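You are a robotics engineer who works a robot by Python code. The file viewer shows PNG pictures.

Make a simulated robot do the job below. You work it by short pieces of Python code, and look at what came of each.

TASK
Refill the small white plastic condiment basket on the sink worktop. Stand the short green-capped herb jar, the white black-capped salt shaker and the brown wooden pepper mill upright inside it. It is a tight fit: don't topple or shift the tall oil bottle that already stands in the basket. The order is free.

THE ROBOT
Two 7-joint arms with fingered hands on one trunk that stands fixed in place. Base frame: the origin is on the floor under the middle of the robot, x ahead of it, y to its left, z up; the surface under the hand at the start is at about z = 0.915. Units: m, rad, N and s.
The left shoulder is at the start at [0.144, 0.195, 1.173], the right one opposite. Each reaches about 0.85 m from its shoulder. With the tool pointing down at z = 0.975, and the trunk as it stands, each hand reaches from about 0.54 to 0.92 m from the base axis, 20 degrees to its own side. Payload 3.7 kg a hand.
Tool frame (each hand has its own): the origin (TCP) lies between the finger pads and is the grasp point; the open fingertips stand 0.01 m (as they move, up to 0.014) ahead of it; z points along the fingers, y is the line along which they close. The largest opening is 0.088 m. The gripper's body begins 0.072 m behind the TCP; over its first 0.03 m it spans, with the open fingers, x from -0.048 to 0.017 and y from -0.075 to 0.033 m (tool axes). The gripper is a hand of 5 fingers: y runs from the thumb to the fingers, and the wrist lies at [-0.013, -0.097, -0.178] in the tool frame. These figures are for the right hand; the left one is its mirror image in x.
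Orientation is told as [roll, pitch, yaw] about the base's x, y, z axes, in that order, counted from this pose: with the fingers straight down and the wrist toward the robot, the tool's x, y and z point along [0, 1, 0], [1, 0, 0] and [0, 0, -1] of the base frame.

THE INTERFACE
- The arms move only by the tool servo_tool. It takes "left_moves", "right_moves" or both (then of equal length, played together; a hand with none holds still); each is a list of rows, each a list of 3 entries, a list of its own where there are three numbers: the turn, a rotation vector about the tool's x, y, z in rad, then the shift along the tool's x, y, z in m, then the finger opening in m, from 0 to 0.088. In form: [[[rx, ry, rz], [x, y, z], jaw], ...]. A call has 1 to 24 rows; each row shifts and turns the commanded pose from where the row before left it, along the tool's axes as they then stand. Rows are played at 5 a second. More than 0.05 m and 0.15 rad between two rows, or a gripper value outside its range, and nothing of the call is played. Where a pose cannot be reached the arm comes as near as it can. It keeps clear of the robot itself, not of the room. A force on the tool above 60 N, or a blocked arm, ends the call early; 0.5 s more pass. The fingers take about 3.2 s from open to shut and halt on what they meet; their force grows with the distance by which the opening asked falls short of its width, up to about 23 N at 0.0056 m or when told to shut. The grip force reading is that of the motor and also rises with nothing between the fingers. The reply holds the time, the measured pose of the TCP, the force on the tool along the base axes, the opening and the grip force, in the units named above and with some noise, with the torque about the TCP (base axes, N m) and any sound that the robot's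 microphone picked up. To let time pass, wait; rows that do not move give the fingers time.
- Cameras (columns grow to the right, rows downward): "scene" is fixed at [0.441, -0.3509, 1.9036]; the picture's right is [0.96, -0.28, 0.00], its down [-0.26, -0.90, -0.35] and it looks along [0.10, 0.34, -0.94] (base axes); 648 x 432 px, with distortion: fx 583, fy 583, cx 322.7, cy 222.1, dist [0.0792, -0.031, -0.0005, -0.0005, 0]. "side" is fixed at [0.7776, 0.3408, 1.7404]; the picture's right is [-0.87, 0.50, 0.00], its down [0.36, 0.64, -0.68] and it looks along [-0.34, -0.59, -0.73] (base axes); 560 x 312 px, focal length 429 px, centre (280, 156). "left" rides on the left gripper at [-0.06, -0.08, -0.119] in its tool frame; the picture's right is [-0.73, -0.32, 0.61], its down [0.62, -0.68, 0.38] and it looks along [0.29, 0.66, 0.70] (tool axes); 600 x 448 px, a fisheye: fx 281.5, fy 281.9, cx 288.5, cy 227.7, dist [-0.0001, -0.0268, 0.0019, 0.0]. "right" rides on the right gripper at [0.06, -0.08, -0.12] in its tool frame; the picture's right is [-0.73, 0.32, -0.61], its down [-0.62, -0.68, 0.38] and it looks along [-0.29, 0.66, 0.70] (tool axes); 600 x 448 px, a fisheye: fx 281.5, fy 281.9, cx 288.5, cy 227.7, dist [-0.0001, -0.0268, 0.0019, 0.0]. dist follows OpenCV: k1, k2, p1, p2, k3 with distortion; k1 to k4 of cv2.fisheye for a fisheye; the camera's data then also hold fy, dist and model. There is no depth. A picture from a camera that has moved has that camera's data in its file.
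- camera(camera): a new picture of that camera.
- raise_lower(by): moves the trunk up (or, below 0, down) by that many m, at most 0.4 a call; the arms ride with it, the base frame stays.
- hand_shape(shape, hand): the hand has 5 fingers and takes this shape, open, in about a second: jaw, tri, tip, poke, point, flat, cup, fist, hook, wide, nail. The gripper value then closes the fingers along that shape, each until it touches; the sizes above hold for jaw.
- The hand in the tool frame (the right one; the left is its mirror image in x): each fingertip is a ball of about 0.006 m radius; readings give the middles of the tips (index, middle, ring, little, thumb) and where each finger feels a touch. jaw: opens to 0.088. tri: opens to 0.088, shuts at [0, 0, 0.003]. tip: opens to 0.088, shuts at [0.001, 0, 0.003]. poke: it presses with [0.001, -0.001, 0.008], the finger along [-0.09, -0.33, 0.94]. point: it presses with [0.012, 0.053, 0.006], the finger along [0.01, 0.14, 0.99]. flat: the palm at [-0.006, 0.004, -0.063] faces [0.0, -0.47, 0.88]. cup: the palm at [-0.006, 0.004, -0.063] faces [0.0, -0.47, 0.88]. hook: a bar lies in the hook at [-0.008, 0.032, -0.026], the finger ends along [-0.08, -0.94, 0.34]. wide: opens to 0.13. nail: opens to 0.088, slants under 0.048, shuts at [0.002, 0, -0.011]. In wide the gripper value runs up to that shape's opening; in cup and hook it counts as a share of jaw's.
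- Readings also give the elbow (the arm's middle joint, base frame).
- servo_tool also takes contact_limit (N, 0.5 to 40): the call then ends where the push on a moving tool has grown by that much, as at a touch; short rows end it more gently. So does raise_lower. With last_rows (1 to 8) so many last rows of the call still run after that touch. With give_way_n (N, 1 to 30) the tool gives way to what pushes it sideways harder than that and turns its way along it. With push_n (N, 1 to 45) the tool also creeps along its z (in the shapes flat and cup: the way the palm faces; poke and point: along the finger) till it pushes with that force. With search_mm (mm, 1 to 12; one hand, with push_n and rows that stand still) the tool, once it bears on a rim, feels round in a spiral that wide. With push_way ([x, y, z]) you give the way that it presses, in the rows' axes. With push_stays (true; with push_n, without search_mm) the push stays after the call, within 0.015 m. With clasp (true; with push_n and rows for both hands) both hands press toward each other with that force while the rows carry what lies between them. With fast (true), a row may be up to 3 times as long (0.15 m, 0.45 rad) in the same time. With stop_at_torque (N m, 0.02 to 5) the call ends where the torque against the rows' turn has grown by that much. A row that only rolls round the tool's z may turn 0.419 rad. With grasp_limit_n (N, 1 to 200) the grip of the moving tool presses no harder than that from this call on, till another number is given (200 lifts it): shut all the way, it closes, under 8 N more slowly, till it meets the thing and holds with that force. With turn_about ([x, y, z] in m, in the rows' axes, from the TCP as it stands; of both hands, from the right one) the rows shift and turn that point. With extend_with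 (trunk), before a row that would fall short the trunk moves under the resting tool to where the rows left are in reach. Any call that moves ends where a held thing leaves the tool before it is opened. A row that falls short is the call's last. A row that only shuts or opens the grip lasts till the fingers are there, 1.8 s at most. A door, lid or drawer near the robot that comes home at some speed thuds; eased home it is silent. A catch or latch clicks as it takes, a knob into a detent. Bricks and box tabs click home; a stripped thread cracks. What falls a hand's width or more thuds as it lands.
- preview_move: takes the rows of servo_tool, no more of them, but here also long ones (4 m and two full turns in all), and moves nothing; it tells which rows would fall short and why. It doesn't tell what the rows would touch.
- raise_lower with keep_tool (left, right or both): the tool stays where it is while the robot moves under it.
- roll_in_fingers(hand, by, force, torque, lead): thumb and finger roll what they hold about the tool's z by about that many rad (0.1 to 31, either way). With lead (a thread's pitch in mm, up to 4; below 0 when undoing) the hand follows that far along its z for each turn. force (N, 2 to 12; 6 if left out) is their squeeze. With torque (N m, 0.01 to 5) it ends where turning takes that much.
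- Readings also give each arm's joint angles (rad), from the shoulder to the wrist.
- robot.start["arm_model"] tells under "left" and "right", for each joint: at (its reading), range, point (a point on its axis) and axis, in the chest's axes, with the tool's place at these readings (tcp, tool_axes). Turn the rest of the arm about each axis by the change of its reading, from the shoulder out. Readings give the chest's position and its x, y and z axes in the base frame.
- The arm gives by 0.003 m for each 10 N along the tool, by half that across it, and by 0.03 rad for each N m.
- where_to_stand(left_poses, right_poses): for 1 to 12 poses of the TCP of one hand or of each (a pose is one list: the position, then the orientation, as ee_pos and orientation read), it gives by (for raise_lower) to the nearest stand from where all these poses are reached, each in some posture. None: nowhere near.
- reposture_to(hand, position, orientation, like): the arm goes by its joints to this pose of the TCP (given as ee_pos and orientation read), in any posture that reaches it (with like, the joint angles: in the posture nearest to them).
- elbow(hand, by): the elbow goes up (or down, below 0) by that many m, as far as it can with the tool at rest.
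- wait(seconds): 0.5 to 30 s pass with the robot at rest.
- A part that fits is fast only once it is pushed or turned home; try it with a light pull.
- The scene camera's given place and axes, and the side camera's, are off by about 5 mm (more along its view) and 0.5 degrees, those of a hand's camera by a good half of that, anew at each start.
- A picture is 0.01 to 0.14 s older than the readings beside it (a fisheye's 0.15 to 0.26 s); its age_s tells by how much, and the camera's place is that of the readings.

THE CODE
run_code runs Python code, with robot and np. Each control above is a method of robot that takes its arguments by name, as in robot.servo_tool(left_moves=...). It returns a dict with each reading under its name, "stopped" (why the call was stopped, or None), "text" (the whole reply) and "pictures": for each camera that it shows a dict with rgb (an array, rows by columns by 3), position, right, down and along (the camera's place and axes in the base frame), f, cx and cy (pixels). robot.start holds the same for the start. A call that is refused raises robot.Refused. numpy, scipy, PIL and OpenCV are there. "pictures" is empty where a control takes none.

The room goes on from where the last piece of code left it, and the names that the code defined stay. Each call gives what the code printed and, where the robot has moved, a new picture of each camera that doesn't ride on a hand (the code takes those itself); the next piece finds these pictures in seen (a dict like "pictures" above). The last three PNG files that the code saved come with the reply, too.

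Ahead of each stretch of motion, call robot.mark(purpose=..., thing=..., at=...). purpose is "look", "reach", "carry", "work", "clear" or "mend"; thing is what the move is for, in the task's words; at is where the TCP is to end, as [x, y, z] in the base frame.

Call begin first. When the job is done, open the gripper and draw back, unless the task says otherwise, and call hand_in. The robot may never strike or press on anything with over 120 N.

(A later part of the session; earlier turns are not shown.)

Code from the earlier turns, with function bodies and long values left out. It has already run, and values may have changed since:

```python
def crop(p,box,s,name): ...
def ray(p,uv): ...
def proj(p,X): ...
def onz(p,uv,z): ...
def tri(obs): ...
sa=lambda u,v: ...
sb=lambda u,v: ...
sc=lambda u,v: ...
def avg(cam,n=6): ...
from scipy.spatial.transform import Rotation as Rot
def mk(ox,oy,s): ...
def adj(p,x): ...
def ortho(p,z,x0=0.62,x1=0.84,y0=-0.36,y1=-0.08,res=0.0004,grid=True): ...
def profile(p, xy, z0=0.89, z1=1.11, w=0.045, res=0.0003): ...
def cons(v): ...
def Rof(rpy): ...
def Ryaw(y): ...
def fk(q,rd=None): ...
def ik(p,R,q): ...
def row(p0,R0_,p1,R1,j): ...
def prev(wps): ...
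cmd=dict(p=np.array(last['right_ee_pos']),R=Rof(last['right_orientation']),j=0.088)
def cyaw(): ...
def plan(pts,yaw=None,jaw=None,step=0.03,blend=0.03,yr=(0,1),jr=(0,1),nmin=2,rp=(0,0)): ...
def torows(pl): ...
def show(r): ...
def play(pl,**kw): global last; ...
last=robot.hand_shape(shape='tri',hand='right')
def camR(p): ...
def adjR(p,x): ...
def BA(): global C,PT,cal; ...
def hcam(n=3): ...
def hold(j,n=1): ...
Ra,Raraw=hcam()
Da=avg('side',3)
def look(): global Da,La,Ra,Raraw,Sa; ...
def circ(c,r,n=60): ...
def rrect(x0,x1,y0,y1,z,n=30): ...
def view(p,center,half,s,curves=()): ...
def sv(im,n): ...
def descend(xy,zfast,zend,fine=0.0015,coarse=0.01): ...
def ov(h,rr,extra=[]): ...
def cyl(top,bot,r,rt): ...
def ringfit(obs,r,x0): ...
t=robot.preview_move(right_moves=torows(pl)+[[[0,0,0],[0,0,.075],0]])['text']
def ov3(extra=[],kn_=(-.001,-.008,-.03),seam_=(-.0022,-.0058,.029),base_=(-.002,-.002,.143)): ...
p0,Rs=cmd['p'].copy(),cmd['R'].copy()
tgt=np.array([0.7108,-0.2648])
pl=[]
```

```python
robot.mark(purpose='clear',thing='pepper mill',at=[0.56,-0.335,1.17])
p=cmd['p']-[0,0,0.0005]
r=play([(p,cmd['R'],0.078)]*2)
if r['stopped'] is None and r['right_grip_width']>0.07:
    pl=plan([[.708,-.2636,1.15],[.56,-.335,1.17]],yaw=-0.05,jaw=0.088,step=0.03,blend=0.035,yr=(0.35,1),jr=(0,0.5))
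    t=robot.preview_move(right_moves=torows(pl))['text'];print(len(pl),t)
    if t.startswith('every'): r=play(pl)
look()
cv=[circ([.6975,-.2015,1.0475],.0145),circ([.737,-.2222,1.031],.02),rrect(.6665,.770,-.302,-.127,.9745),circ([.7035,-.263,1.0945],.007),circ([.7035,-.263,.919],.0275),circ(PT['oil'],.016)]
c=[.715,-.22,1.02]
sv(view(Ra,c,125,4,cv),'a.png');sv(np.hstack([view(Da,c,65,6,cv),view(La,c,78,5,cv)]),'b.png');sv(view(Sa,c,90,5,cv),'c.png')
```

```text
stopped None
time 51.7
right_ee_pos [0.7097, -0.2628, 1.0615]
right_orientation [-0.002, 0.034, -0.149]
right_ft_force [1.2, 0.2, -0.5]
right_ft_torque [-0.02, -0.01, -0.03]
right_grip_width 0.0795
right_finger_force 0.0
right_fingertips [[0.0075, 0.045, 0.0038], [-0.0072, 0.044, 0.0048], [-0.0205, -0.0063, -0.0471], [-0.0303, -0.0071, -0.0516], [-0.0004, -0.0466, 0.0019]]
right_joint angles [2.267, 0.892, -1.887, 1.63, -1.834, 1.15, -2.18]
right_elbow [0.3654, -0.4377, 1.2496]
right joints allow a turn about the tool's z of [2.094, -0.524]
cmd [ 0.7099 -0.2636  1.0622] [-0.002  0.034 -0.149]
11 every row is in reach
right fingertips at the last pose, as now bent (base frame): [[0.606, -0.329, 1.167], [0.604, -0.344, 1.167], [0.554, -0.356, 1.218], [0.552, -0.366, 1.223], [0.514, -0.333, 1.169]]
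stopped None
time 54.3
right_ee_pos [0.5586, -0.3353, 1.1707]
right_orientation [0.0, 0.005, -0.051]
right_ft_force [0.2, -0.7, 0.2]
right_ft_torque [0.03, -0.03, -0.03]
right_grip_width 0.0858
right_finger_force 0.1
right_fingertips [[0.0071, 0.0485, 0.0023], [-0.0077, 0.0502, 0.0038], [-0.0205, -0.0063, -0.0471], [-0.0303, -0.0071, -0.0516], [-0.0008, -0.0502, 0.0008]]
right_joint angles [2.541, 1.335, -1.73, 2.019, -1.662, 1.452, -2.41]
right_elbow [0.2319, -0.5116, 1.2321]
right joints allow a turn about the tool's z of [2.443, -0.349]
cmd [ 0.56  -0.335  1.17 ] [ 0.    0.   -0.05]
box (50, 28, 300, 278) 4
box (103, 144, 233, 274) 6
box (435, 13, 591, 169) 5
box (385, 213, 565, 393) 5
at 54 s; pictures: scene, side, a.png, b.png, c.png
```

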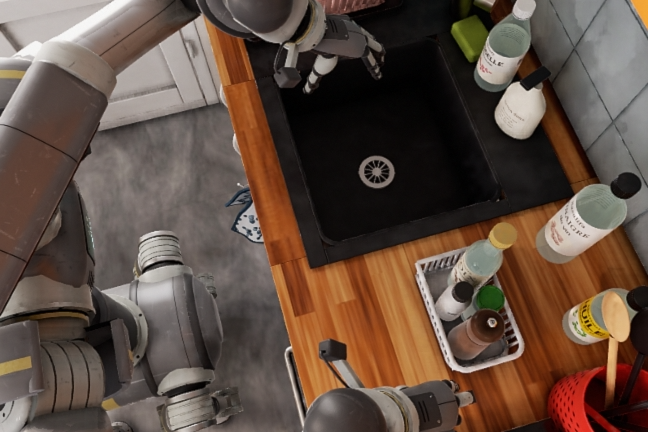

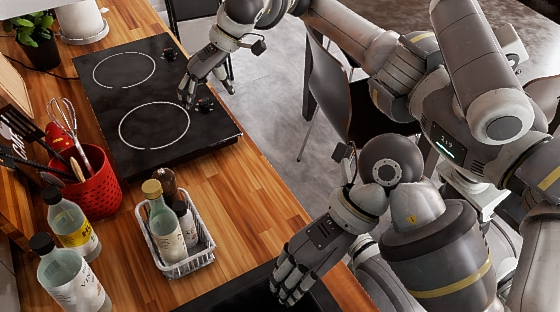

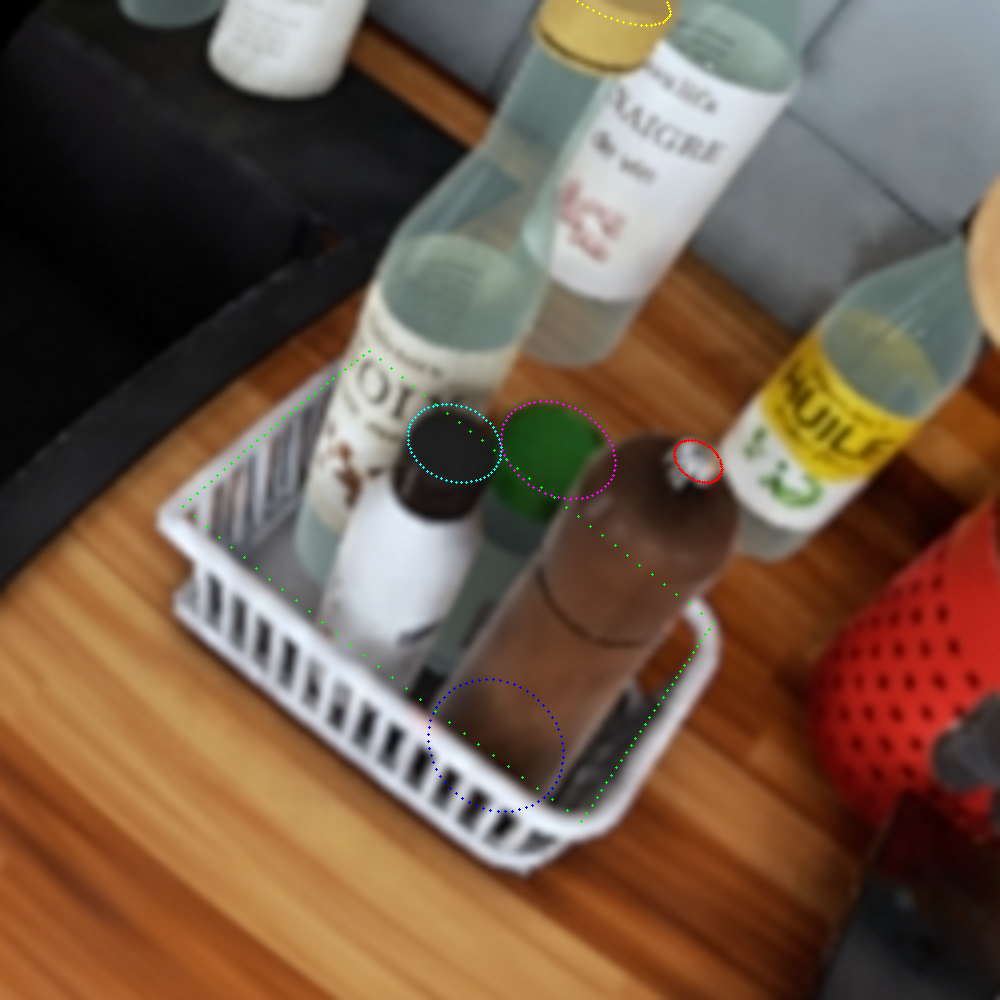

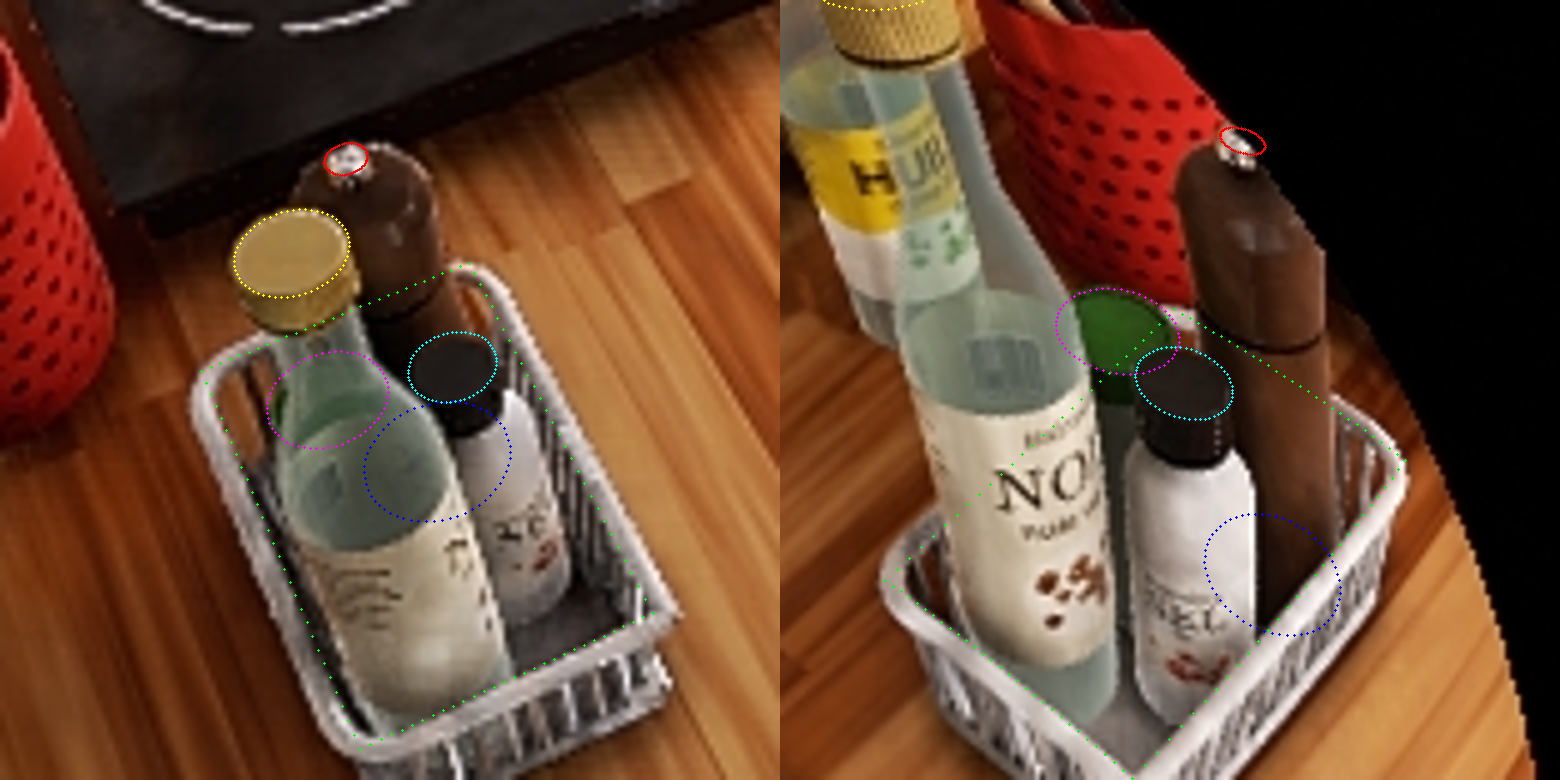

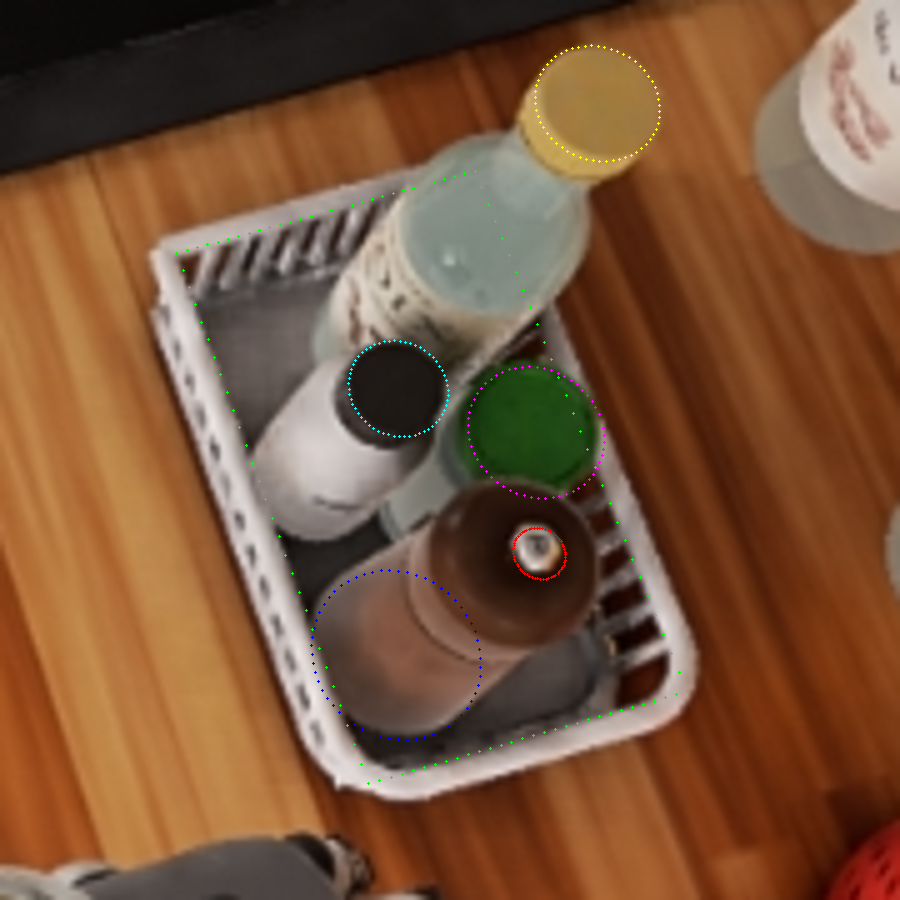

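Request:
hand_in()

```text
Handed in.
```

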